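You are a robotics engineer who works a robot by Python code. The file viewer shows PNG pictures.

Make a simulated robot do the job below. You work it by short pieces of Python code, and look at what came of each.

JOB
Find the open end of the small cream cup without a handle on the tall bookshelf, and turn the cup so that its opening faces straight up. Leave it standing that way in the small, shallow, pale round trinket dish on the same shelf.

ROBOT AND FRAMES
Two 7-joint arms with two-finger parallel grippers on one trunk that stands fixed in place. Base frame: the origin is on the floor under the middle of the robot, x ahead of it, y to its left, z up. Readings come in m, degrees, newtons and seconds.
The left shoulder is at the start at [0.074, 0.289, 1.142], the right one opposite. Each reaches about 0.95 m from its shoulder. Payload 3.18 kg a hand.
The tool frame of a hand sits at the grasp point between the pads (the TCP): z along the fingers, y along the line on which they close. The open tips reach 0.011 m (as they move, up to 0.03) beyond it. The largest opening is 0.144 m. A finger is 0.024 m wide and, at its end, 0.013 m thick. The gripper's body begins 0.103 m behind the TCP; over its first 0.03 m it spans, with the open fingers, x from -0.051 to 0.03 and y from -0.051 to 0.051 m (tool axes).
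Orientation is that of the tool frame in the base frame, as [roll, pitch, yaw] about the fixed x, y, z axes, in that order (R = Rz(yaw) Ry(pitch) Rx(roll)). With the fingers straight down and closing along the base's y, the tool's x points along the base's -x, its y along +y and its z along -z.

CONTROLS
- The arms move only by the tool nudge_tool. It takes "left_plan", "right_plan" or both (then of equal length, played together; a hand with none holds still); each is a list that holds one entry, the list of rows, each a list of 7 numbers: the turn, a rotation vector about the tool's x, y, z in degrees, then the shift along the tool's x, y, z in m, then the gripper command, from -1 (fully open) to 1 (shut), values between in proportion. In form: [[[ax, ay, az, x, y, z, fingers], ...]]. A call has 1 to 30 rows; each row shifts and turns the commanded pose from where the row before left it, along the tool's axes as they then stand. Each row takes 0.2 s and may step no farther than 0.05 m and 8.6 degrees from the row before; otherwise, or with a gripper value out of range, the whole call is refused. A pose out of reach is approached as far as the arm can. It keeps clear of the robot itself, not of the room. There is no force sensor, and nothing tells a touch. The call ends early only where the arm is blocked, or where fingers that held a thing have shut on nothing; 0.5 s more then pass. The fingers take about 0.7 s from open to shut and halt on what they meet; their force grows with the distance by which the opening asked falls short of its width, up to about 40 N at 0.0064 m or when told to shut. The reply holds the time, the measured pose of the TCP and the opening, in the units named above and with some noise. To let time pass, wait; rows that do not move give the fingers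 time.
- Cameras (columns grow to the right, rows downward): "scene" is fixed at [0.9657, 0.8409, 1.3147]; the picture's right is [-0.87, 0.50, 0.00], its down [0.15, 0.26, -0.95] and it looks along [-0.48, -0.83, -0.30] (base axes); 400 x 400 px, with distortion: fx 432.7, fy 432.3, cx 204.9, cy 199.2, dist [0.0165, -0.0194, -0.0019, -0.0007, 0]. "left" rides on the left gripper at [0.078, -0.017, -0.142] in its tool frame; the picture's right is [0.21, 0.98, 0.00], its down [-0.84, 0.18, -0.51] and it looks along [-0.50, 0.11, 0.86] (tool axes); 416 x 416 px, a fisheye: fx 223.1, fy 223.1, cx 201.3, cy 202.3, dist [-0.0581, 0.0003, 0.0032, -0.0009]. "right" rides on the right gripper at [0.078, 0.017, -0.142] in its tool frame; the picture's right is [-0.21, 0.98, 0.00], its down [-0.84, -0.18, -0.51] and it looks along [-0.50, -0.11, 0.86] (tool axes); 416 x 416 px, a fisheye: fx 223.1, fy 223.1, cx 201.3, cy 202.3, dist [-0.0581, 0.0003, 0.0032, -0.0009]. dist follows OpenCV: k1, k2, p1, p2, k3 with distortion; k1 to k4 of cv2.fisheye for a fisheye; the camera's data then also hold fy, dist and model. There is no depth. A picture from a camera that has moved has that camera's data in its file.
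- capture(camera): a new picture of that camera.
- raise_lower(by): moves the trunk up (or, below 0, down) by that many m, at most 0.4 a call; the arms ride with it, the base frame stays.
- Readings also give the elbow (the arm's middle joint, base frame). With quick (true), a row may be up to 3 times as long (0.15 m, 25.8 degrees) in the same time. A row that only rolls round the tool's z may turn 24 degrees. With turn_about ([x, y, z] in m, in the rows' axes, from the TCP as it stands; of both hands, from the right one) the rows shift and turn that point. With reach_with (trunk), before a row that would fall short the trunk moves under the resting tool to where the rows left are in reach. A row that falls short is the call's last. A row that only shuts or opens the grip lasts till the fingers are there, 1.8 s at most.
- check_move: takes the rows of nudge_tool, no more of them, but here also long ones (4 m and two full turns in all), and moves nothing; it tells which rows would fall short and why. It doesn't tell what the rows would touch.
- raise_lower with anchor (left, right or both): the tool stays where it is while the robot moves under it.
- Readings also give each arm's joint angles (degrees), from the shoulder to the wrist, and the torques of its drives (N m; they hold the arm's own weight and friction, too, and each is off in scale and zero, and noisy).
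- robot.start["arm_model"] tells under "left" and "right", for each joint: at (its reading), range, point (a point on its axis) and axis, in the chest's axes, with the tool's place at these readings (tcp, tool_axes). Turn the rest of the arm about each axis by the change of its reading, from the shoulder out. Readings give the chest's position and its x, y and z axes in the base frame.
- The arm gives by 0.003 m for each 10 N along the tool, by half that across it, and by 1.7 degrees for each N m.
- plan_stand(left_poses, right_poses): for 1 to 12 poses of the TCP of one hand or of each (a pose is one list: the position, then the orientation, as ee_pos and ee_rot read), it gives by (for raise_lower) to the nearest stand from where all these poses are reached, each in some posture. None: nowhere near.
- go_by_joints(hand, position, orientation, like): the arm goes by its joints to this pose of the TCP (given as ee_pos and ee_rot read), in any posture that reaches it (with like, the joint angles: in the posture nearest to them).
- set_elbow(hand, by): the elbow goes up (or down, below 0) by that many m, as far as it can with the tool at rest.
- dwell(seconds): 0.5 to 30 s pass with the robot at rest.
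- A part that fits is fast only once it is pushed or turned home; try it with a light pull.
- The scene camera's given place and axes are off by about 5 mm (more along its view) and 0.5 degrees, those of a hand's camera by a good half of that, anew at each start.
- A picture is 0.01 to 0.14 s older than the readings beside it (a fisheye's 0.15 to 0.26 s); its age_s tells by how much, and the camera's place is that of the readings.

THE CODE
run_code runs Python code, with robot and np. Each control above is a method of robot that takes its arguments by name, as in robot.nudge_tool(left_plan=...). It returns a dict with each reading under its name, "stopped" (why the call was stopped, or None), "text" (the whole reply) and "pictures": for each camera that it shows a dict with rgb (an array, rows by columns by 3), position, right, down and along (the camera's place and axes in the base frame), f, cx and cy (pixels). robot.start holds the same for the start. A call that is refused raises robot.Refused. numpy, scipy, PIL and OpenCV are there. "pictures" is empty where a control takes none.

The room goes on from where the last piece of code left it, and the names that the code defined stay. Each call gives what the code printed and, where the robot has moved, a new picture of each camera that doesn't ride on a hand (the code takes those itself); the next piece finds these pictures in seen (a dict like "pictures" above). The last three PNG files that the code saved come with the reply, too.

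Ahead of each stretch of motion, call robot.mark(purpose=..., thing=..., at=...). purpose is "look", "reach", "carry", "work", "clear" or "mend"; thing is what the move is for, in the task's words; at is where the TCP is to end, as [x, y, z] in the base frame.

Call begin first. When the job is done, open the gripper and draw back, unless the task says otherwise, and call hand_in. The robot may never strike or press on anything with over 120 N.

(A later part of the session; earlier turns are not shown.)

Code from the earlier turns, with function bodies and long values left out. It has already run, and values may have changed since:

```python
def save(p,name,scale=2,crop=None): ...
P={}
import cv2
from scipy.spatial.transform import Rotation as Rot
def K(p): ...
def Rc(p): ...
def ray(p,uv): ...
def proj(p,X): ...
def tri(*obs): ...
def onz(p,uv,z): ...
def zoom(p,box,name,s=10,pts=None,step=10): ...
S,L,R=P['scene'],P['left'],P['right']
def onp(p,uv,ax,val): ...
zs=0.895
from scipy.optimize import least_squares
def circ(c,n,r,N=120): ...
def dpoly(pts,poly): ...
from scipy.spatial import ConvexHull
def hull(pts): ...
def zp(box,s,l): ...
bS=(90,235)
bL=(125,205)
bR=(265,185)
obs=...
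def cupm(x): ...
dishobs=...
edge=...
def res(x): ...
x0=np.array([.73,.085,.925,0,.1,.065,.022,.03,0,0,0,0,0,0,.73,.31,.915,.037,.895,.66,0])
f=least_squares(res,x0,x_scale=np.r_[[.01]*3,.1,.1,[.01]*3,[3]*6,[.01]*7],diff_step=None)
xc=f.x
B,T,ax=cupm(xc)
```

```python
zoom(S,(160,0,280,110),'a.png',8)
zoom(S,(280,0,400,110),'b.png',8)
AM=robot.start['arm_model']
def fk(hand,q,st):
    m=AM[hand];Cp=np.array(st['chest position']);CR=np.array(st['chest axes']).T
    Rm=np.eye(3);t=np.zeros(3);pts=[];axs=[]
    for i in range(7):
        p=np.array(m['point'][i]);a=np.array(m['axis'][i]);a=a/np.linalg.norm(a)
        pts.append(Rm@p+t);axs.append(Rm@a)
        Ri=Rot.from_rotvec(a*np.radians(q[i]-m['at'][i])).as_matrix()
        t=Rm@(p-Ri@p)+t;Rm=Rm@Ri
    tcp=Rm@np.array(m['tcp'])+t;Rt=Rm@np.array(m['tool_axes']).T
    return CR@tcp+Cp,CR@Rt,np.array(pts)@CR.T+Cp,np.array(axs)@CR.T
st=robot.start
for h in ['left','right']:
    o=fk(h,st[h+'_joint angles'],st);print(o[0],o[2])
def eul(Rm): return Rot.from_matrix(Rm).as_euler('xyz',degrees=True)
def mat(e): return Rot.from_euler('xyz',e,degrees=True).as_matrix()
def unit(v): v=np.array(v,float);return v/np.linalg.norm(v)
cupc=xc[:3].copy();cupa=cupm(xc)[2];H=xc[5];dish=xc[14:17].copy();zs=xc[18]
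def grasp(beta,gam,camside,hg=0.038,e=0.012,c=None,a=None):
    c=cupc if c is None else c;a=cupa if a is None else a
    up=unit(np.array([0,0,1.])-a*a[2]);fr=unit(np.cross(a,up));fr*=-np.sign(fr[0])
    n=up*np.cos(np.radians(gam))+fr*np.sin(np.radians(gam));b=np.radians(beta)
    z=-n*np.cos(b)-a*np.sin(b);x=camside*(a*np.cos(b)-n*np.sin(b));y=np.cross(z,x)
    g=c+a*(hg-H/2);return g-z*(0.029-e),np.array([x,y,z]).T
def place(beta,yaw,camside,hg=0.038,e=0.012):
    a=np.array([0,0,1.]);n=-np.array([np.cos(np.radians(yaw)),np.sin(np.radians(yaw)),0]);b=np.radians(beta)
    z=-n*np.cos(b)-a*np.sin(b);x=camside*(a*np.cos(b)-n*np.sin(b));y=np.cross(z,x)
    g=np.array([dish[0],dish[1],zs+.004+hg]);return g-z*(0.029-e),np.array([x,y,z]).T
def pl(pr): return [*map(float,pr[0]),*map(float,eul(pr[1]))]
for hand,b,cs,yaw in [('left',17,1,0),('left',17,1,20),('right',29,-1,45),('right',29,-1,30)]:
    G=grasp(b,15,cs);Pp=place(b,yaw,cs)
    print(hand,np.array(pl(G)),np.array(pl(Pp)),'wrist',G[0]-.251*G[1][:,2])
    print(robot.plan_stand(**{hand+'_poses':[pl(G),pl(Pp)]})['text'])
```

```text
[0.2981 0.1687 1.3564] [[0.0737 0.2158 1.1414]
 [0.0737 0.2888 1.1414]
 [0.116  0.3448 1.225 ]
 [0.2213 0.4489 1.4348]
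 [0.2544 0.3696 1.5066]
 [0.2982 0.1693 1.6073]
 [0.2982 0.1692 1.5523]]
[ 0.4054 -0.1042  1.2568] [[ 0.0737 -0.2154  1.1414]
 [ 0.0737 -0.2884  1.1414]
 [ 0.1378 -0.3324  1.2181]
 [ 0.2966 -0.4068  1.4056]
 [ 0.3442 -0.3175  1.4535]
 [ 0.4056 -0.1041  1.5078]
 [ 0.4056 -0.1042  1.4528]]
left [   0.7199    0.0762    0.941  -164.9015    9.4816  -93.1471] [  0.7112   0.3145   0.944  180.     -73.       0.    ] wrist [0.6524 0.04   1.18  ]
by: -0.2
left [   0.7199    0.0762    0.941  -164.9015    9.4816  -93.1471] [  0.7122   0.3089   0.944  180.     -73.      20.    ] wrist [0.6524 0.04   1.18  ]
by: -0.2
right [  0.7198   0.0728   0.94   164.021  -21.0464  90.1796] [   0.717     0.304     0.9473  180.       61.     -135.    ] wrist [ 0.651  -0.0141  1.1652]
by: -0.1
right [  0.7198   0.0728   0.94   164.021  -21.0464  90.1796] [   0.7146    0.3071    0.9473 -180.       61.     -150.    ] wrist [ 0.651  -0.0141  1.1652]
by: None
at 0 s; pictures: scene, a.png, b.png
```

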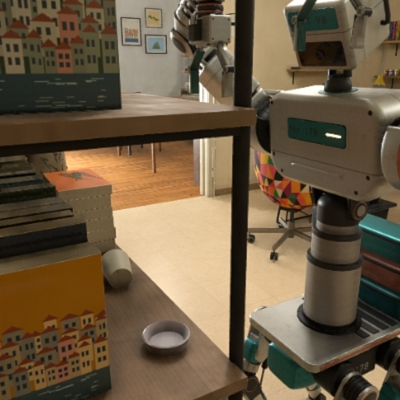

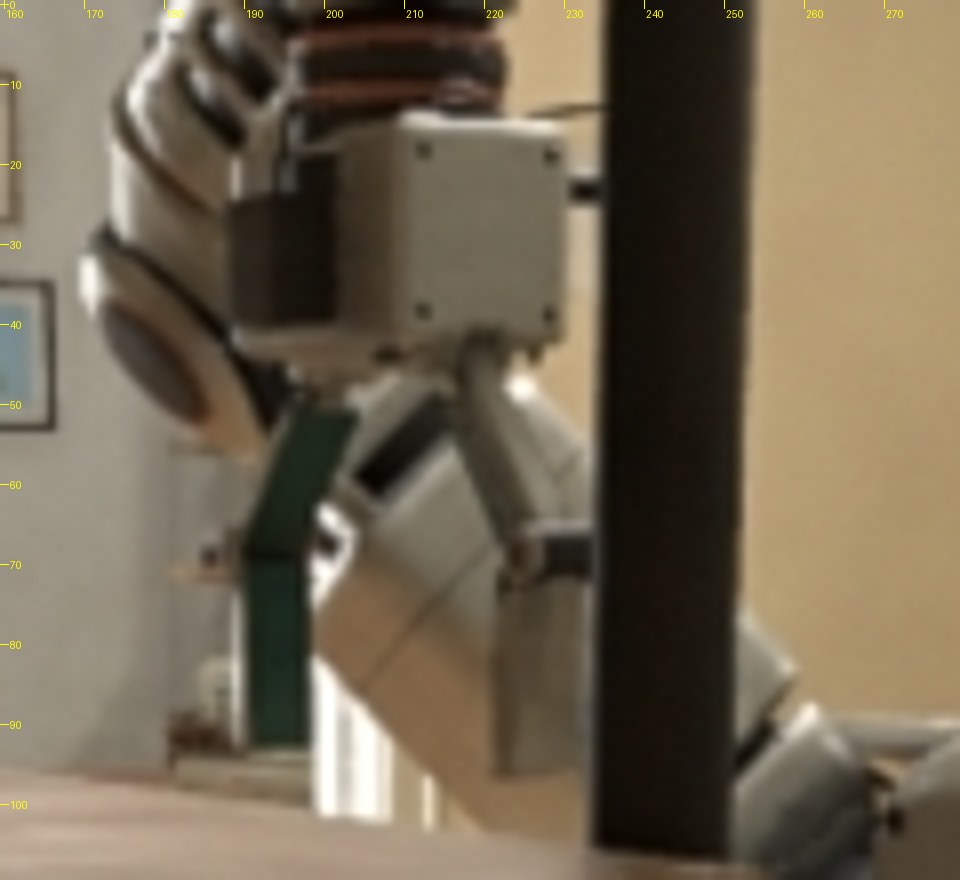

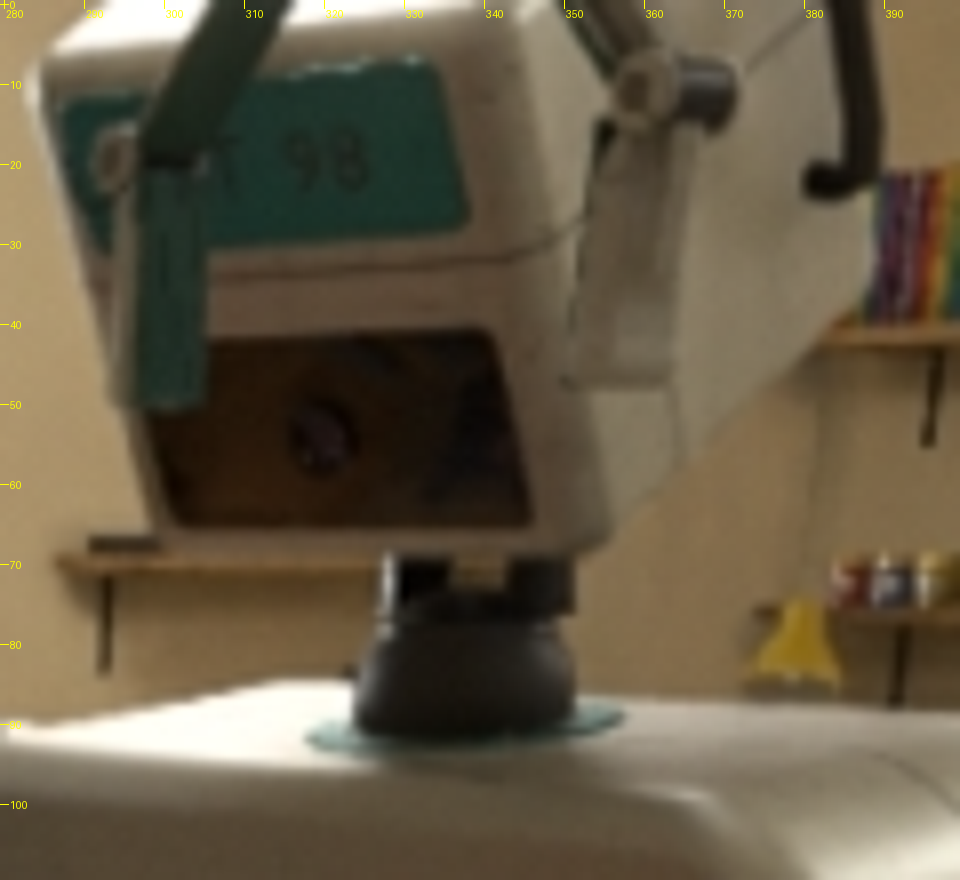

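```python
def ik(hand,pos,Rm,st,q0,w=0.0005,bounds=True):
    rg=np.array(AM[hand]['range'])
    def r(q):
        o=fk(hand,q,st)
        return np.r_[(o[0]-pos)*10,Rot.from_matrix(o[1]@Rm.T).as_rotvec()*2,(q-q0)*w*0.1]
    q0=np.array(q0,float)
    f=least_squares(r,np.clip(q0,rg[:,0]+.1,rg[:,1]-.1),bounds=(rg[:,0],rg[:,1]),max_nfev=60)
    return f.x,np.linalg.norm(f.fun[:6])
def stz(dz):
    s=dict(robot.start);s['chest position']=np.array(s['chest position'])+[0,0,dz];return s
rng=np.random.default_rng(0)
import time
t0=time.time()
for hand,b,cs,yaw in [('left',17,1,0),('right',29,-1,45)]:
  for nm,T in [('G',grasp(b,15,cs)),('P',place(b,yaw,cs))]:
    for dz in [0,-0.1,-0.2]:
        rg=np.array(AM[hand]['range']);sol=[]
        for k in range(6):
            q,e=ik(hand,*T,stz(dz),rng.uniform(rg[:,0],rg[:,1])*.7 if k else st[hand+'_joint angles'])
            sol.append((round(e,3),q))
        sol.sort(key=lambda s:s[0])
        print(hand,nm,dz)
        for e,q in sol[:4]: print('   ',e,q.round(0),fk(hand,q,stz(dz))[2][3].round(3))
print(time.time()-t0)
```

```text
left G 0
    0.0 [ 100.    7.  -90.   62. -140.  110.  -74.] [0.438 0.3   1.166]
    0.0 [  75.   -6.  -38.   62.  140.  149. -121.] [0.418 0.232 1.032]
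    0.0 [  91.    5.  -73.   62. -164.  124.  -86.] [0.438 0.292 1.115]
    0.0 [  68.  -23.   -7.   62.   41. -149.  160.] [0.381 0.143 1.008]
left G -0.1
    0.0 [ 110.    5.  -91.   57. -135.  116.  -82.] [0.429 0.287 1.128]
    0.0 [ 116.    4. -103.   57. -119.  107.  -77.] [0.42  0.283 1.159]
    0.0 [ 120.    3. -111.   57. -108.  101.  -75.] [0.412 0.277 1.178]
    0.0 [  93.   -1.  -54.   57.  106. -148. -172.] [0.438 0.257 1.037]
left G -0.2
    0.0 [ 121.   -1.  -96.   43. -128.  122.  -94.] [0.406 0.251 1.089]
    0.0 [ 119.   -1.  -90.   43.  133. -125.  172.] [0.41  0.252 1.08 ]
    0.0 [ 103.   -8.  -42.   43.  144.  163. -135.] [0.427 0.216 1.002]
    0.097 [ 101.  -23.    2.   35.   57. -162.  172.] [0.406 0.148 0.997]
left P 0
    0.0 [ 29. -23.  22. 117.  25. -75. 168.] [0.232 0.157 0.839]
    0.0 [  31.   37.  -25.  117.   22.  -70. -118.] [0.223 0.498 0.882]
    0.0 [ 49.  53. -52. 117. 162.  69.  49.] [0.248 0.565 0.978]
    0.0 [ 26.  25. -14. 117. 164.  71.   7.] [0.213 0.436 0.837]
left P -0.1
    0.0 [  48.   45.  -33.  121.   38.  -83. -108.] [0.272 0.536 0.859]
    0.134 [ 41. -23.  23. 121.  27. -90. 172.] [0.288 0.158 0.776]
    0.134 [ 41. -23.  23. 121.  27. -90. 172.] [0.288 0.158 0.776]
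    0.313 [ 128.   56. -125.  118. -164.   58.   75.] [0.276 0.576 1.143]
left P -0.2
    0.0 [-23. 143.  24. 120.  37. -50. -46.] [0.245 0.498 1.188]
    0.027 [ 144.   51. -135.  119. -164.   59.   82.] [0.255 0.558 1.108]
    0.027 [ 144.   51. -135.  119. -164.   59.   82.] [0.255 0.558 1.108]
    0.027 [ 144.   51. -135.  119. -164.   59.   82.] [0.255 0.558 1.108]
right G 0
    0.0 [  98.    3.  -89.   59. -113.   78.  -52.] [ 0.439 -0.276  1.154]
    0.0 [  68.  -23.  -11.   59.   53. -123.  165.] [ 0.38  -0.141  1.008]
    0.0 [  70.  -17.  -22.   59.   63. -120.  169.] [ 0.394 -0.169  1.012]
    0.0 [  68.  -22.  -12.   59.   54. -123.  165.] [ 0.381 -0.143  1.008]
right G -0.1
    0.0 [ 108.    1.  -88.   55. -109.   86.  -58.] [ 0.431 -0.265  1.112]
    0.0 [107.   1. -87.  55. 121. -86. 172.] [ 0.431 -0.265  1.111]
    0.0 [107.   1. -87.  55. 121. -86. 172.] [ 0.431 -0.265  1.111]
    0.0 [ 116.    0. -105.   55.  -87.   75.  -56.] [ 0.42  -0.26   1.154]
right G -0.2
    0.0 [ 118.   -4.  -91.   41. -100.   94.  -68.] [ 0.41  -0.231  1.073]
    0.0 [  96.  -23.   -7.   41.  149.  134. -103.] [ 0.407 -0.143  0.97 ]
    0.0 [121.  -4. -99.  41. -90.  90. -68.] [ 0.404 -0.23   1.087]
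    0.0 [116.  -4. -85.  41. 131. -97. 170.] [ 0.413 -0.231  1.063]
right P 0
    0.0 [  92.  -17.  -96.   51. -142.   36. -140.] [ 0.41  -0.15   1.109]
    0.0 [ 71. -22. -58.  51.  39. -52.  35.] [ 0.377 -0.128  1.015]
    0.178 [  69.  -23.  -49.   49. -164.   52.  172.] [ 0.371 -0.125  1.007]
    0.178 [  69.  -23.  -49.   49. -164.   52.  172.] [ 0.371 -0.125  1.007]
right P -0.1
    0.0 [ 102.  -17.  -95.   52. -130.   41. -147.] [ 0.412 -0.154  1.073]
    0.0 [ 80. -23. -53.  52.  47. -62.  37.] [ 0.391 -0.123  0.966]
    0.0 [ 80. -23. -53.  52.  47. -62.  37.] [ 0.391 -0.123  0.966]
    0.0 [ 80. -23. -53.  52.  47. -62.  37.] [ 0.391 -0.123  0.966]
right P -0.2
    0.0 [ 112.  -18.  -92.   47. -116.   46. -158.] [ 0.397 -0.143  1.03 ]
    0.0 [ 95. -23. -57.  47.  62. -65.  39.] [ 0.399 -0.122  0.951]
    0.0 [ 95. -23. -57.  47.  62. -65.  39.] [ 0.399 -0.122  0.951]
    0.0 [111. -18. -89.  47.  86. -48.  45.] [ 0.399 -0.143  1.023]
3.6939697265625
at 0 s; pictures: none, as the robot has not moved
```

```python
fl=zp(bS,8,[(478,850),(500,812),(560,780),(625,770),(690,778),(740,803),(753,828)])
f2=least_squares(lambda x:dpoly(fl,proj(S,circ(np.array([dish[0],dish[1],x[0]]),[0,0,1],x[1]))+xc[8:10]),[.9,.027],x_scale=.01);print('floor',f2.x,f2.fun)
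from scipy.spatial.transform import Slerp
def rows_from(poses,p0,R0,grips):
    rows=[]
    for (p,Rm),g in zip(poses,grips):
        rows.append([*map(float,np.degrees(Rot.from_matrix(R0.T@Rm).as_rotvec())),*map(float,R0.T@(p-p0)),float(g)]);p0,R0=p,Rm
    return rows
def lerp(A,B,s):
    return A[0]+(B[0]-A[0])*s, A[1]@Rot.from_rotvec(Rot.from_matrix(A[1].T@B[1]).as_rotvec()*s).as_matrix()
def gv(w): return 1-2*w/0.144
cur=(np.array(st['right_ee_pos']),mat(st['right_ee_rot']))
BETA=29
G=grasp(BETA,15,-1,.040,.010)
PG=grasp(BETA,42,-1,.040,.010-.07)
for yaw in [40,45,50,55,60]:
    Pp=place(BETA,yaw,-1,.040,.010)
    up=lambda T,d:(T[0]+[0,0,d],T[1])
    seq=[PG,G,up(lerp(G,Pp,.3),.04),up(Pp,.04),Pp,(Pp[0]-.1*Pp[1][:,2],Pp[1])]
    r=robot.check_move(right_plan=[rows_from(seq,*cur,[0]*6)])
    print(yaw,r['text'])
print(pl(PG),PG[0]-.251*PG[1][:,2])
```

```text
floor [0.9022 0.0273] [-0.7075 -0.3384 -0.2574 -0.1381  0.1853  0.7708  0.4257]
40 every row is in reach
45 every row is in reach
50 every row is in reach
55 every row is in reach
60 right hand would fall short: row 4, 5 (row 4: joint 7 at its end (1 is at the shoulder); short by 0.007 m and 5.0 degrees; another posture of the arm reaches the last pose; with reach_with the robot looks for a place from which the rows are in reach)
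[0.6678499815800806, 0.048024187293893385, 0.9876439552180173, 136.65752266992556, -14.590536263043033, 102.03830261250936] [ 0.509  -0.0329  1.1643]
at 0 s; pictures: scene
```

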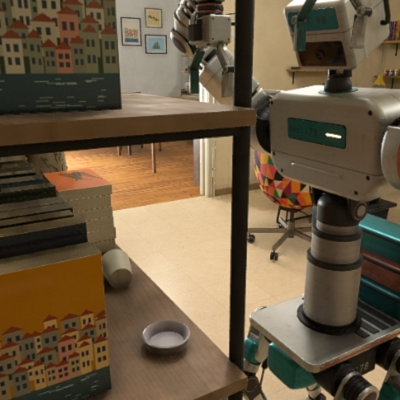

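```python
def tipz(w):
    s=(w/2-0.0134)/0.1; return 0.03-0.1*(1-np.sqrt(1-s*s))
def box(xr,yr,zr,n=(3,3,5)):
    return np.array(np.meshgrid(np.linspace(*xr,n[0]),np.linspace(*yr,n[1]),np.linspace(*zr,n[2]))).reshape(3,-1).T
def hand_pts(w):
    t=tipz(w);F=[];O=[]
    for s in (1,-1):
        F.append(box((-.012,.012),(s*w/2,s*(w/2+.013)),(t-.065,t),(5,3,14)))
        O.append(box((-.016,.016),(s*w/2,s*(w/2+.024)),(t-.082,t-.06)))
    O.append(box((-.051,.03),(-.051,.051),(-.175,-.103),(6,6,6)))
    O.append(box((.03,.1),(-.01,.04),(-.17,-.12)))
    O.append(box((-.04,.04),(-.04,.04),(-.25,-.175)))
    return np.vstack(F),np.vstack(O)
def dbox(X,lo,hi):
    d=np.maximum(np.array(lo)-X,X-np.array(hi));return (np.linalg.norm(np.maximum(d,0),axis=1)+np.minimum(d.max(1),0)).min()
def dcone(X,c,a,h,rb,rt):
    v=X-c;s=v@a;r=np.linalg.norm(v-np.outer(s,a),axis=1);dr=r-(rb+(rt-rb)*np.clip(s/h+.5,0,1));ds=abs(s)-h/2
    d=np.c_[dr,ds];return (np.linalg.norm(np.maximum(d,0),axis=1)+np.minimum(d.max(1),0)).min()
def clear(T,w):
    F,O=hand_pts(w);X=np.vstack([F,O])@T[1].T+T[0];W=T[0]-.251*T[1][:,2]
    return dict(shelf=dbox(X,[.657,-1,zs-.02],[1.1,.43,zs]),stack=dbox(X,[.675,-.27,.89],[.85,-.065,1.063]),books=dbox(X,[.83,-1,.89],[1.1,.37,1.15]),
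      cup=dcone(X,cupc,cupa,H,xc[6],xc[7]),dish=dcone(X,dish-[0,0,.01],np.array([0,0,1.]),.02,.031,.037),upperW=dbox(W[None],[.657,-1,1.245],[1.1,.43,1.266]))
def show(poses,ws):
    for T,w in zip(poses,ws): print(T[0].round(3),round(w,3),{k:int(round(v*1000)) for k,v in clear(T,w).items()})
def ease(n):
    v=np.minimum(np.minimum((np.arange(n)+1)/3,(n-np.arange(n))/3),1);return np.cumsum(v)/v.sum()
PG=grasp(BETA,42,-1,.040,.010-.08)
n=17;ss=ease(n)
path1=[lerp(cur,PG,s) for s in ss];w1=[.144+(.092-.144)*s for s in ss]
show(path1,w1)
rows1=rows_from(path1,*cur,[gv(w) for w in w1]);A=np.array(rows1);print(np.linalg.norm(A[:,:3],axis=1).max(),np.linalg.norm(A[:,3:6],axis=1).max())
print(robot.check_move(right_plan=[rows1])['text'])
ss=ease(10)
path2=[grasp(BETA,42+(13-42)*s,-1,.040,.009-.08*(1-s)) for s in ss];show(path2,[.092-.01*s for s in ss]);show(path2[-1:]*2,[.07,.056])
```

```text
[ 0.412 -0.102  1.252] 0.143 {'shelf': 415, 'stack': 308, 'books': 414, 'cup': 408, 'dish': 524, 'upperW': 342}
[ 0.423 -0.095  1.24 ] 0.141 {'shelf': 398, 'stack': 291, 'books': 396, 'cup': 390, 'dish': 507, 'upperW': 328}
[ 0.44  -0.085  1.223] 0.137 {'shelf': 373, 'stack': 264, 'books': 369, 'cup': 362, 'dish': 482, 'upperW': 308}
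[ 0.457 -0.075  1.205] 0.134 {'shelf': 349, 'stack': 239, 'books': 343, 'cup': 335, 'dish': 458, 'upperW': 289}
[ 0.474 -0.065  1.188] 0.13 {'shelf': 324, 'stack': 215, 'books': 318, 'cup': 309, 'dish': 436, 'upperW': 270}
[ 0.491 -0.055  1.17 ] 0.127 {'shelf': 299, 'stack': 191, 'books': 294, 'cup': 283, 'dish': 414, 'upperW': 251}
[ 0.508 -0.045  1.153] 0.123 {'shelf': 274, 'stack': 168, 'books': 271, 'cup': 258, 'dish': 393, 'upperW': 234}
[ 0.525 -0.035  1.135] 0.12 {'shelf': 249, 'stack': 147, 'books': 250, 'cup': 234, 'dish': 371, 'upperW': 218}
[ 0.542 -0.025  1.117] 0.116 {'shelf': 224, 'stack': 128, 'books': 229, 'cup': 210, 'dish': 350, 'upperW': 204}
[ 0.559 -0.015  1.1  ] 0.113 {'shelf': 198, 'stack': 112, 'books': 210, 'cup': 186, 'dish': 330, 'upperW': 191}
[ 0.576 -0.005  1.082] 0.109 {'shelf': 173, 'stack': 100, 'books': 191, 'cup': 163, 'dish': 311, 'upperW': 181}
[0.593 0.005 1.065] 0.106 {'shelf': 147, 'stack': 93, 'books': 173, 'cup': 140, 'dish': 294, 'upperW': 175}
[0.61  0.015 1.047] 0.102 {'shelf': 121, 'stack': 87, 'books': 155, 'cup': 116, 'dish': 278, 'upperW': 170}
[0.628 0.025 1.03 ] 0.099 {'shelf': 95, 'stack': 79, 'books': 138, 'cup': 94, 'dish': 263, 'upperW': 167}
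[0.645 0.035 1.012] 0.095 {'shelf': 69, 'stack': 64, 'books': 122, 'cup': 72, 'dish': 248, 'upperW': 167}
[0.656 0.041 1.001] 0.093 {'shelf': 52, 'stack': 53, 'books': 112, 'cup': 57, 'dish': 238, 'upperW': 169}
[0.662 0.045 0.995] 0.092 {'shelf': 44, 'stack': 48, 'books': 106, 'cup': 50, 'dish': 230, 'upperW': 171}
6.2102761943461795 0.026400106084825743
every row is in reach
[0.664 0.046 0.994] 0.092 {'shelf': 43, 'stack': 45, 'books': 103, 'cup': 48, 'dish': 228, 'upperW': 164}
[0.671 0.048 0.992] 0.091 {'shelf': 40, 'stack': 40, 'books': 96, 'cup': 42, 'dish': 224, 'upperW': 150}
[0.681 0.051 0.987] 0.09 {'shelf': 35, 'stack': 36, 'books': 86, 'cup': 34, 'dish': 218, 'upperW': 131}
[0.689 0.054 0.981] 0.088 {'shelf': 31, 'stack': 35, 'books': 78, 'cup': 27, 'dish': 212, 'upperW': 112}
[0.697 0.057 0.975] 0.087 {'shelf': 27, 'stack': 34, 'books': 70, 'cup': 20, 'dish': 207, 'upperW': 96}
[0.704 0.06  0.968] 0.086 {'shelf': 22, 'stack': 33, 'books': 64, 'cup': 15, 'dish': 201, 'upperW': 83}
[0.71  0.063 0.96 ] 0.084 {'shelf': 17, 'stack': 32, 'books': 59, 'cup': 13, 'dish': 196, 'upperW': 75}
[0.715 0.066 0.952] 0.083 {'shelf': 12, 'stack': 32, 'books': 55, 'cup': 12, 'dish': 192, 'upperW': 72}
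[0.718 0.069 0.946] 0.082 {'shelf': 8, 'stack': 31, 'books': 53, 'cup': 12, 'dish': 189, 'upperW': 73}
[0.719 0.07  0.943] 0.082 {'shelf': 6, 'stack': 31, 'books': 52, 'cup': 11, 'dish': 188, 'upperW': 75}
[0.719 0.07  0.943] 0.07 {'shelf': 6, 'stack': 31, 'books': 57, 'cup': 5, 'dish': 187, 'upperW': 75}
[0.719 0.07  0.943] 0.056 {'shelf': 6, 'stack': 31, 'books': 64, 'cup': -1, 'dish': 186, 'upperW': 75}
at 0 s; pictures: scene
```

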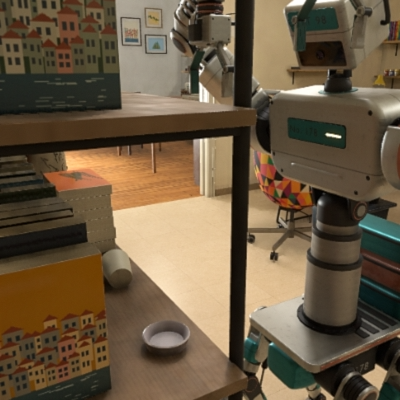

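```python
robot.mark(purpose='reach',thing='small cream cup',at=[float(v) for v in PG[0]])
r=robot.nudge_tool(right_plan=[rows1]);print(r['text']);cmd=PG;st1=r
def caps():
    return {c:robot.capture(camera=c)['pictures'][c] for c in ['scene','left','right']}
P1=caps()
for c in P1: save(P1[c],c+'.png',2.5)
print(pl(PG))
```

```text
time: 4.0
left_ee_pos: [0.2988, 0.1681, 1.3561]
left_ee_rot: [-179.9, 0.0, -180.0]
left_gripper_width: 0.1439
left_joint angles: [159.7, 30.9, -88.4, 92.2, -96.8, 156.7, -169.9]
left_joint torques: [10.84, -1.35, 4.71, -5.66, 0.06, 0.07, -0.01]
left_elbow: [0.2227, 0.4513, 1.4351]
right_ee_pos: [0.6609, 0.0446, 0.993]
right_ee_rot: [136.9, -14.3, 101.8]
right_gripper_width: 0.092
right_joint angles: [103.5, 16.7, -93.4, 99.8, -145.6, 76.5, -24.7]
right_joint torques: [21.95, -0.11, 10.0, -0.09, -0.88, -0.72, 0.14]
right_elbow: [0.4288, -0.3635, 1.1836]
right joints allow a turn about the tool's z of: [210.0, -190.0]
trunk travel left (down, up): [-0.224, 0.146]
chest position: [0.0538, 0.0001, 1.1437]
chest axes: [[0.9934, 0.0, -0.1143], [0.0, 1.0, 0.0001], [0.1143, -0.0001, 0.9934]]
[0.6615194475321957, 0.044800923777216575, 0.994682059435108, 136.65752266992556, -14.590536263043033, 102.03830261250936]
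at 4 s; pictures: scene, scene.png, left.png, right.png
```

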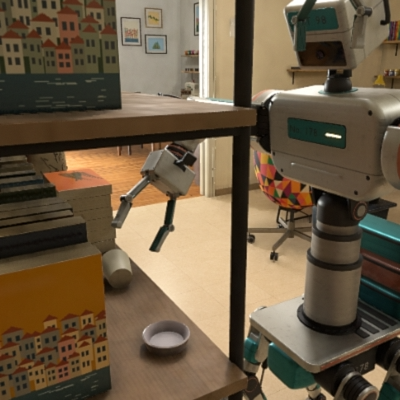

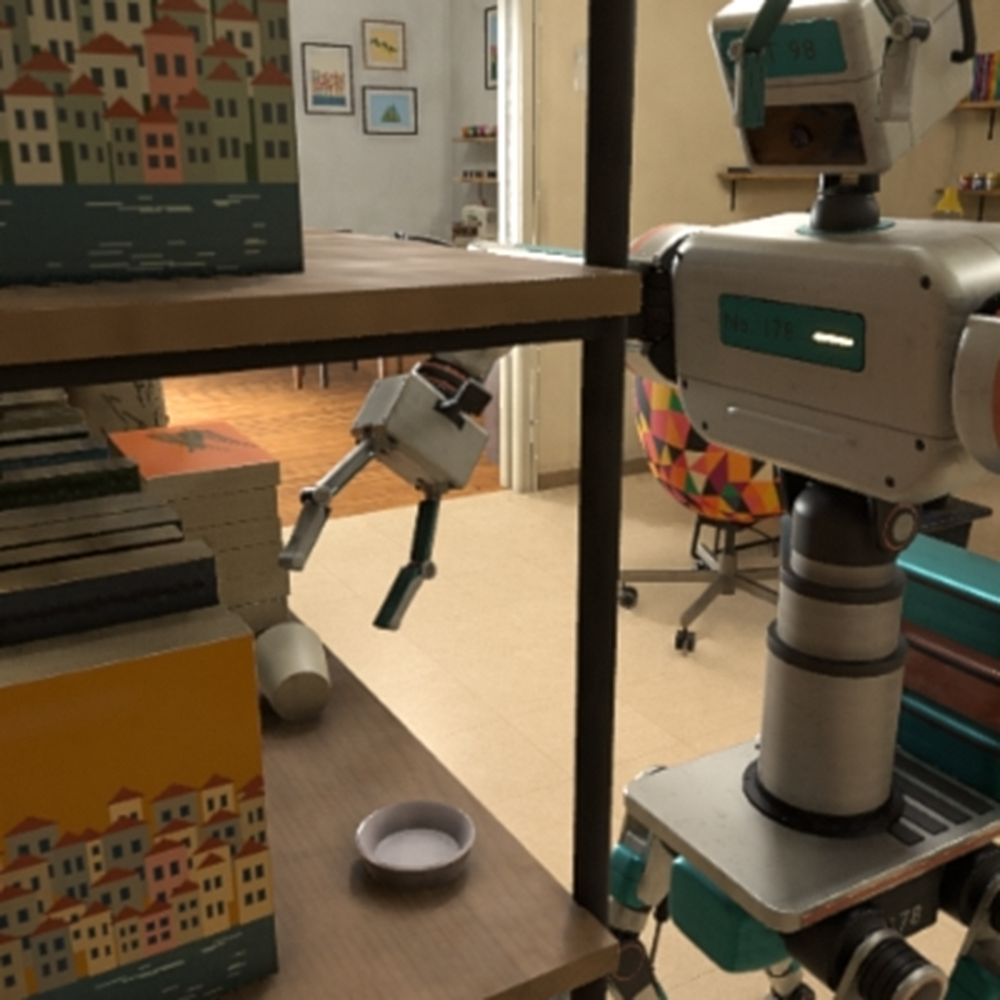

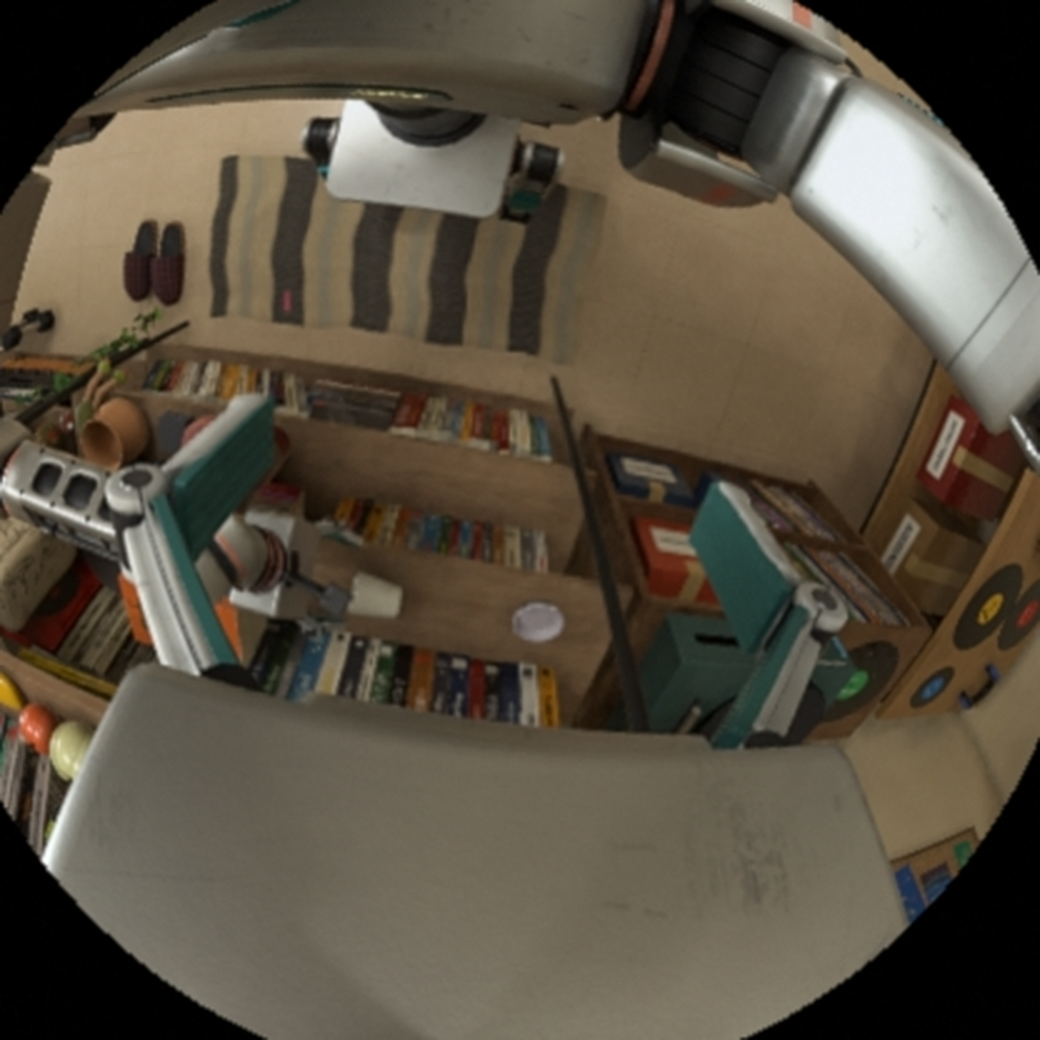

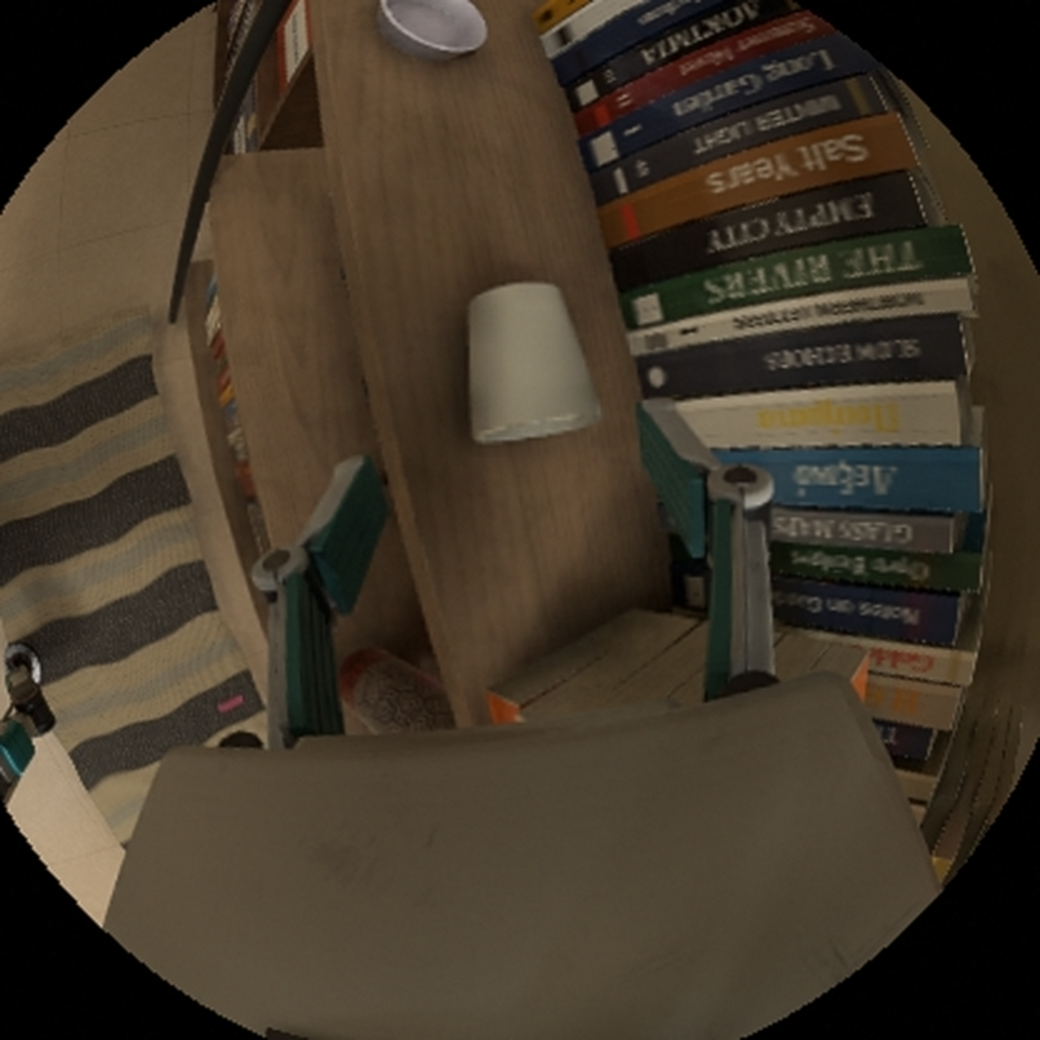

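```python
R1=P1['right'];S1=P1['scene']
def T_of(st): return np.array(st['right_ee_pos']),mat(st['right_ee_rot'])
def tips(T,w):
    t=tipz(w);X=np.array([[x,s*(w/2+d),z] for s in (1,-1) for x in(-.012,.012) for d in (0,.013) for z in (t,t-.065)]);return X@T[1].T+T[0]
B,T_,ax=cupm(xc);T1=T_of(st1)
M=np.vstack([B,T_,circ(dish,[0,0,1],xc[17]),tips(T1,.092)])
zoom(R1,(110,95,310,255),'a.png',5,pts=proj(R1,M))
zoom(R1,(110,0,230,60),'b.png',9,pts=proj(R1,M))
zoom(S1,(95,180,195,295),'c.png',9,pts=proj(S1,M)+xc[8:10])
```

```text
at 4 s; pictures: a.png, b.png, c.png
```

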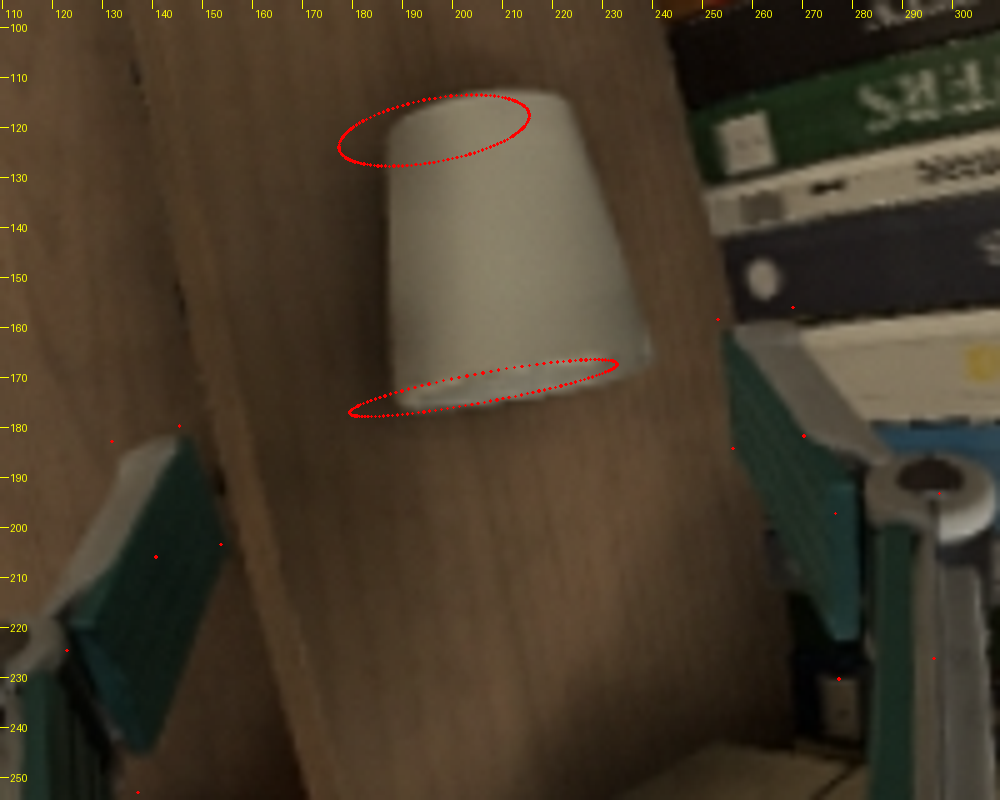

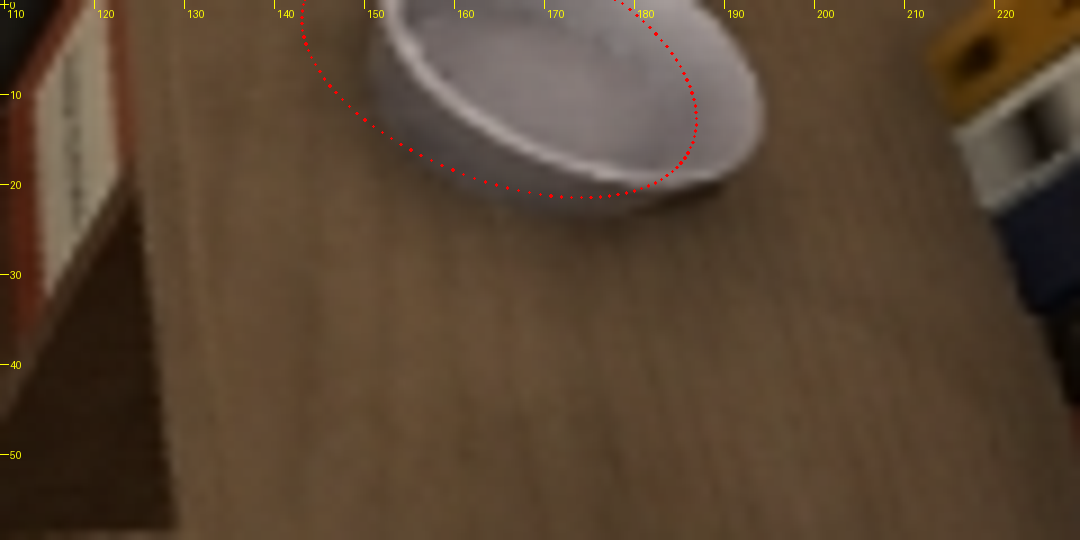

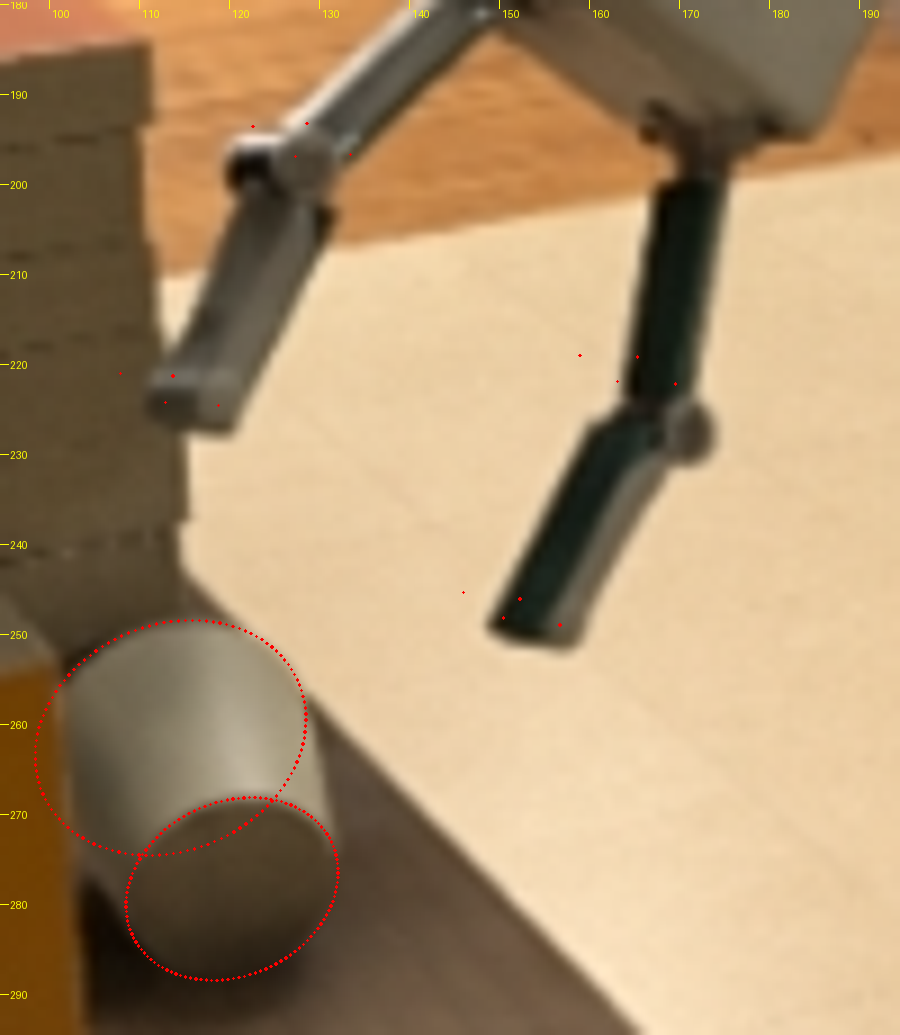

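```python
def avg(c,n=5):
    ps=[robot.capture(camera=c)['pictures'][c] for _ in range(n)];p=dict(ps[0])
    p['rgb']=np.mean([q['rgb'] for q in ps],0).astype(np.uint8)
    for k in ['position','right','down','along']: p[k]=np.mean([q[k] for q in ps],0)
    return p
def br(p,g=1.7):
    q=dict(p);q['rgb']=np.clip(p['rgb']*float(g),0,255).astype(np.uint8);return q
R1=avg('right');S1=avg('scene')
zoom(br(R1),(175,100,295,230),'a.png',8)
zoom(br(R1),(105,130,205,290),'b.png',6)
zoom(br(S1,1.5),(95,210,170,295),'c.png',12)
```

```text
at 4 s; pictures: a.png, b.png, c.png
```

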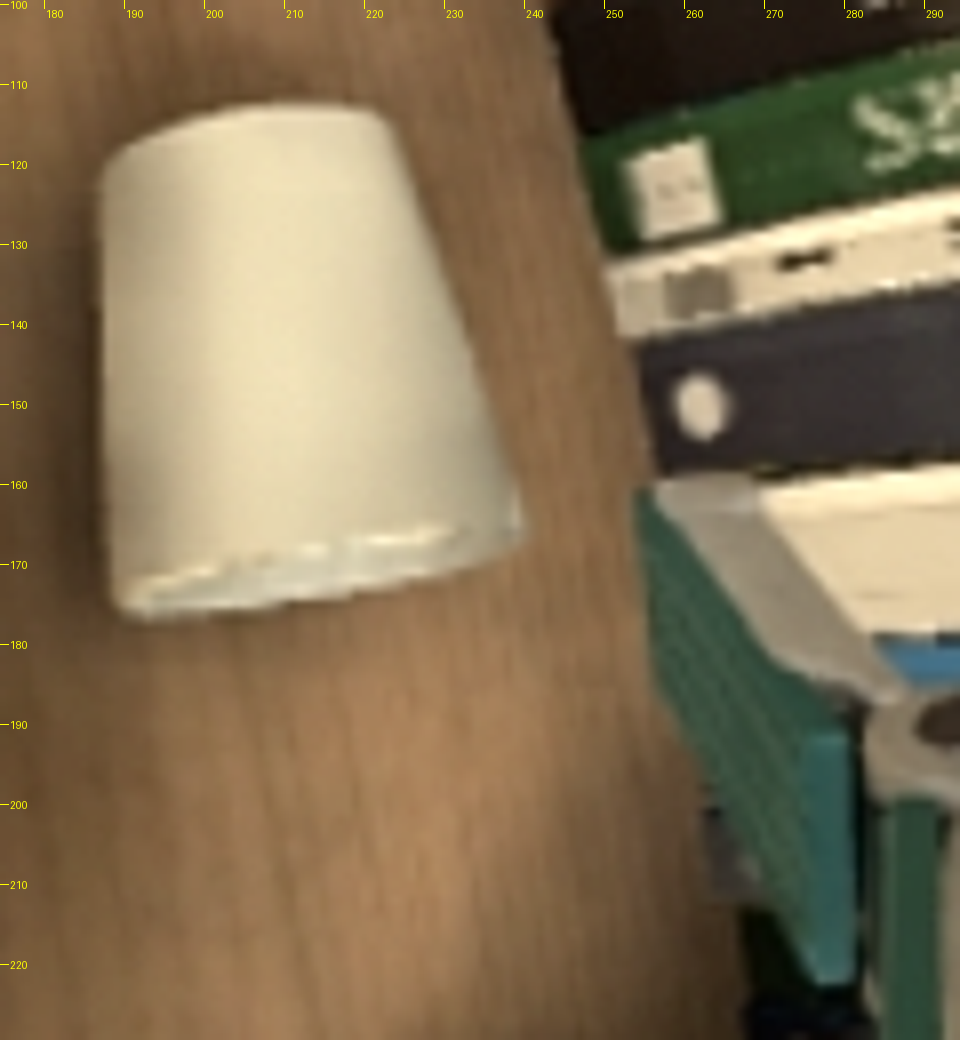

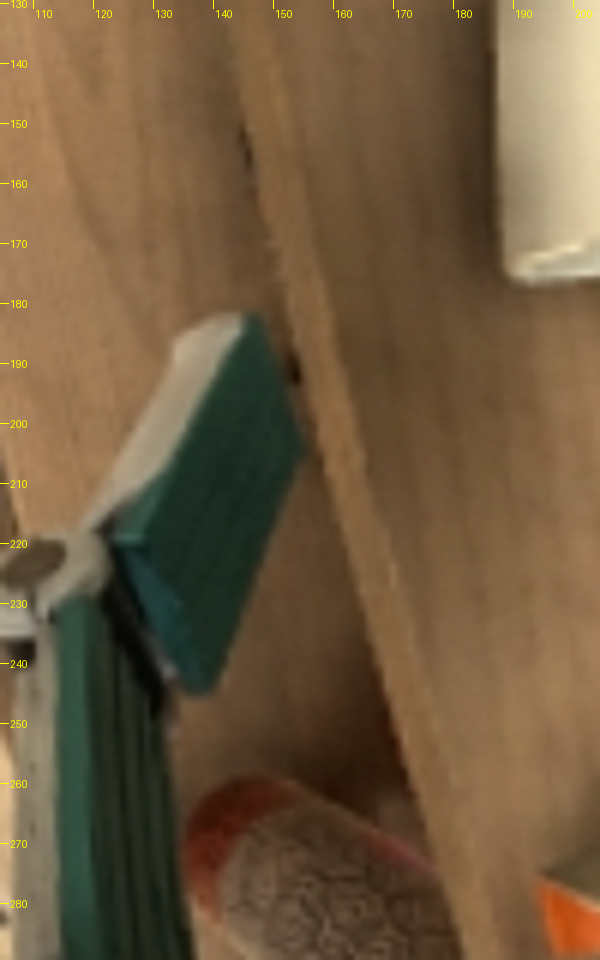

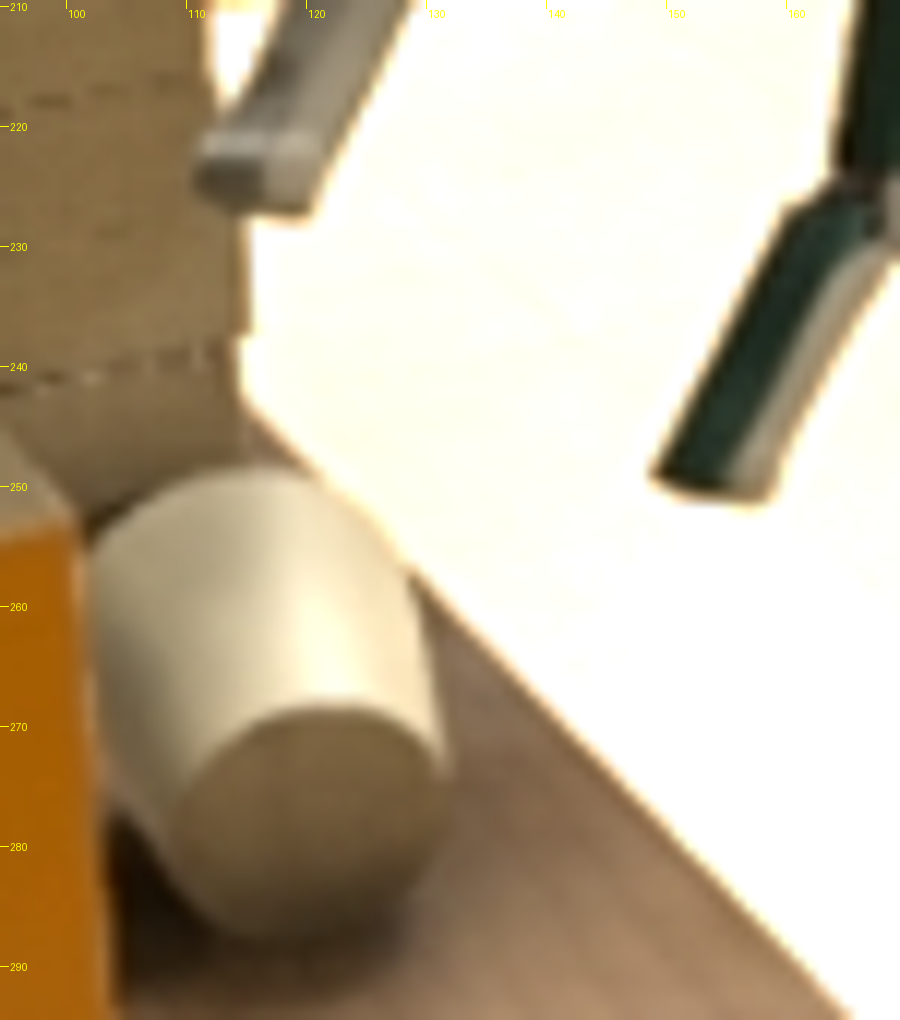

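```python
def corr(p,c):
    q=dict(p);R0=Rc(p);U,_,V=np.linalg.svd(R0);R0=U@V;Rn=R0@Rot.from_rotvec(c[:3]).as_matrix()
    q['position']=p['position']+R0@c[3:6];q['right'],q['down'],q['along']=Rn.T;return q
a_=lambda l:zp((175,100),8,l);b_=lambda l:zp((105,130),6,l);c_=lambda l:zp((95,210),12,l)
obs['S']=dict(p=S,sil=c_([(95,545),(160,490),(245,466),(320,485),(408,580),(428,680),(450,790),(415,885),(280,940),(190,900),(115,795)]),base=c_([(175,820),(215,750),(270,715),(330,704),(400,725)]),rim=[])
obs['R1']=dict(p=R1,sil=a_([(103,180),(150,132),(220,109),(290,101),(360,106),(398,135),(440,260),(485,390),(523,530),(470,567),(350,595),(240,612),(140,619),(110,590),(105,450),(103,300)]),base=[],rim=a_([(170,578),(270,553),(350,540),(430,530)]))
dishobs['R1']=zp((110,0),9,[(386,10),(410,70),(480,128),(570,170),(670,189),(740,165),(766,110),(740,50),(695,5)])
edge['R1']=b_([(330,330),(400,600),(497,955)])
T0=T_of(robot.start);TL=(np.array(robot.start['left_ee_pos']),mat(robot.start['left_ee_rot']))
feat=[{'L':zp(bL,9,[(170,473)])[0],'R':zp(bR,9,[(172,617)])[0],'R1':a_([(702,407)])[0]},
      {'L':zp(bL,9,[(267,523)])[0],'R':zp(bR,9,[(285,597)])[0],'R1':a_([(675,188)])[0]},
      {'S':(111,184),'L':(94,245),'R':(245.5,260.5)}]
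def cams(x):
    return {'S':corr(S,x[21:27]),'L':corr(L,x[27:33]),'R':corr(R,x[8:14]),'R1':corr(R1,x[8:14])}
def W(T,X): return np.array(X)@T[1].T+T[0]
def res2(x,parts=False):
    B,T,ax=cupm(x);C=cams(x);r={}
    for k,o in obs.items():
        p=C[k];b=proj(p,B);t=proj(p,T)
        r['sil'+k]=dpoly(o['sil'],hull(np.vstack([b,t])))-x[45]
        if o['base']: r['base'+k]=dpoly(o['base'],b)
        if o['rim']: r['rim'+k]=dpoly(o['rim'],t)*.5
        r['dish'+k]=dpoly(dishobs[k],proj(p,circ(x[14:17],[0,0,1],x[17])))-x[45]
        E=np.array([onz(p,uv,x[18]) for uv in edge[k]]);r['edge'+k]=(E[:,0]-x[19]-x[20]*E[:,1])*200
    t,tb,hw=x[33:36]
    X=[[hw,.046,t],[-hw,.046,t],[hw,.046,tb],[-hw,.046,tb],[hw,-.046,t],[-hw,-.046,t],[hw,-.046,tb],[-hw,-.046,tb]]
    r['padR1']=(proj(C['R1'],W(T1,X))-np.array(a_([(636,487),(655,690),(805,735),(815,985)])+b_([(260,314),(305,452),(140,543),(215,693)]))).ravel()*.6
    r['padS1']=(proj(C['S'],W(T1,[[hw,.046,t],[-hw,-.046,t],[hw,-.046,t]]))-np.array(c_([(308,217),(650,478),(715,488)]))).ravel()*.7
    r['padS0']=(proj(C['S'],W(T0,[[-hw,-.072,.011],[hw,-.072,.011]]))-np.array(zp((160,0),8,[(248,745),(311,743)]))).ravel()*.7
    r['padSL']=(proj(C['S'],W(TL,[[-hw,-.072,.011],[hw,-.072,.011]]))-np.array(zp((280,0),8,[(138,410),(203,408)]))).ravel()*.7
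    for i,fz in enumerate(feat):
        r['f%d'%i]=np.concatenate([proj(C[k],x[36+3*i:39+3*i])[0]-uv for k,uv in fz.items()])*(1 if i<2 else .5)
    r['touch']=np.array([B[:,2].min()-x[18],T[:,2].min()-x[18]])*1000
    r['pS']=x[21:27]/np.array([.007]*3+[.004,.004,.008])*.5
    r['pL']=x[27:33]/np.array([.004]*3+[.0025,.0025,.004])*.5
    r['pR']=x[8:14]/np.array([.004]*3+[.0025,.0025,.004])*.5
    r['b']=np.array([x[45]])
    return r if parts else np.concatenate(list(r.values()))
x0=np.r_[xc[:8],np.zeros(6),xc[14:21],np.zeros(12),.024,-.03,.011,.84,.06,.91,.84,.12,.91,.683,-.068,1.06,0]
f=least_squares(res2,x0,x_scale=np.r_[np.ones(45)*.005,.5]);x2=f.x
print('cup',x2[:8],'\ndish',x2[14:18],'shelf',x2[18:21],'\ncR',x2[8:14],'\ncS',x2[21:27],'\ncL',x2[27:33],'\npad',x2[33:36],x2[36:])
for k,v in res2(x2,True).items(): print(k,v.round(1))
sd=np.sqrt(np.diag(np.linalg.inv(f.jac.T@f.jac)))*.5;print(sd[:21])
```

```text
cup [ 0.7274  0.0845  0.9355 -0.1545  0.113   0.0626  0.0219  0.0295] 
dish [0.7308 0.312  0.9289 0.0359] shelf [0.9094 0.6622 0.0005] 
cR [ 0.003  -0.0011 -0.0015 -0.0012  0.0018 -0.0046] 
cS [ 0.0011  0.0058  0.003  -0.0044 -0.0069  0.0063] 
cL [-0.0054  0.0025  0.0049 -0.0001  0.0053  0.0023] 
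pad [ 0.0208 -0.0368  0.0115] [ 0.8386  0.0655  0.9227  0.8469  0.1092  0.9223  0.6811 -0.0668  1.0678  0.1472]
silS [-0.1  0.2  0.3 -0.4 -0.1  0.1  0.3 -0.2 -0.7 -0.6  0.3]
baseS [-0.3  0.1  0.2  0.2  0. ]
dishS [-0.2 -0.1 -0.2 -0.3  0.2  0.3  0.1 -0.   0.3 -0.   0.2 -0.4]
edgeS [0.8 1.  0.3 1. ]
silL [-0.6 -0.1 -0.   0.2  0.5  0.1 -0.4 -0.3]
dishL [ 0.1  0.7  0.5 -0.1 -0.4  0.4  0.5  0.3]
edgeL [-0.9 -1.2 -0.9 -1. ]
silR [-0.  -0.3 -0.3 -0.1 -0.   0.3  0.1  0.2  0.2  0.1]
rimR [-0.2  0.   0.2]
dishR [ 0.1 -0.1  0.2  0.2  0.1]
edgeR [-0.9 -0.7 -0.6]
silR1 [-0.5  0.   0.1  0.   0.1 -0.2 -0.   0.3 -0.6 -0.2  0.1  0.2  0.4 -0.   0.2 -0.1]
rimR1 [0.1 0.2 0.2 0.3]
dishR1 [-0.7 -0.1 -0.1 -0.   0.4  0.   0.2 -0.1 -0.4]
edgeR1 [1.  1.1 0.9]
padR1 [ 0.3 -0.1  0.5 -0.7 -0.4  0.9 -0.5  0.4 -0.2 -0.5  0.  -0.8  0.7 -0.6  0.6  0.4]
padS1 [ 0.6  0.1 -0.1 -0.6  0.4 -0.7]
padS0 [ 0.   0.4 -0.   0.4]
padSL [ 0.2 -0.2  0.2  0.1]
f0 [ 0.1 -0.  -0.  -0.   0.   0. ]
f1 [ 0.6 -2.  -0.2  1.   0.4 -0.2]
f2 [-0.4 -0.2 -0.4 -0.1  0.4 -0.4]
touch [0.8 0.3]
pS [ 0.1  0.4  0.2 -0.5 -0.9  0.4]
pL [-0.7  0.3  0.6 -0.   1.1  0.3]
pR [ 0.4 -0.1 -0.2 -0.2  0.4 -0.6]
b [0.1]
[0.0011 0.0004 0.0013 0.0076 0.0069 0.0006 0.0003 0.0004 0.002  0.0014 0.0022 0.0004 0.001  0.0012 0.0014 0.001  0.0014 0.0004 0.0015 0.0012 0.0039]
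at 4 s; pictures: none, as the robot has not moved
```

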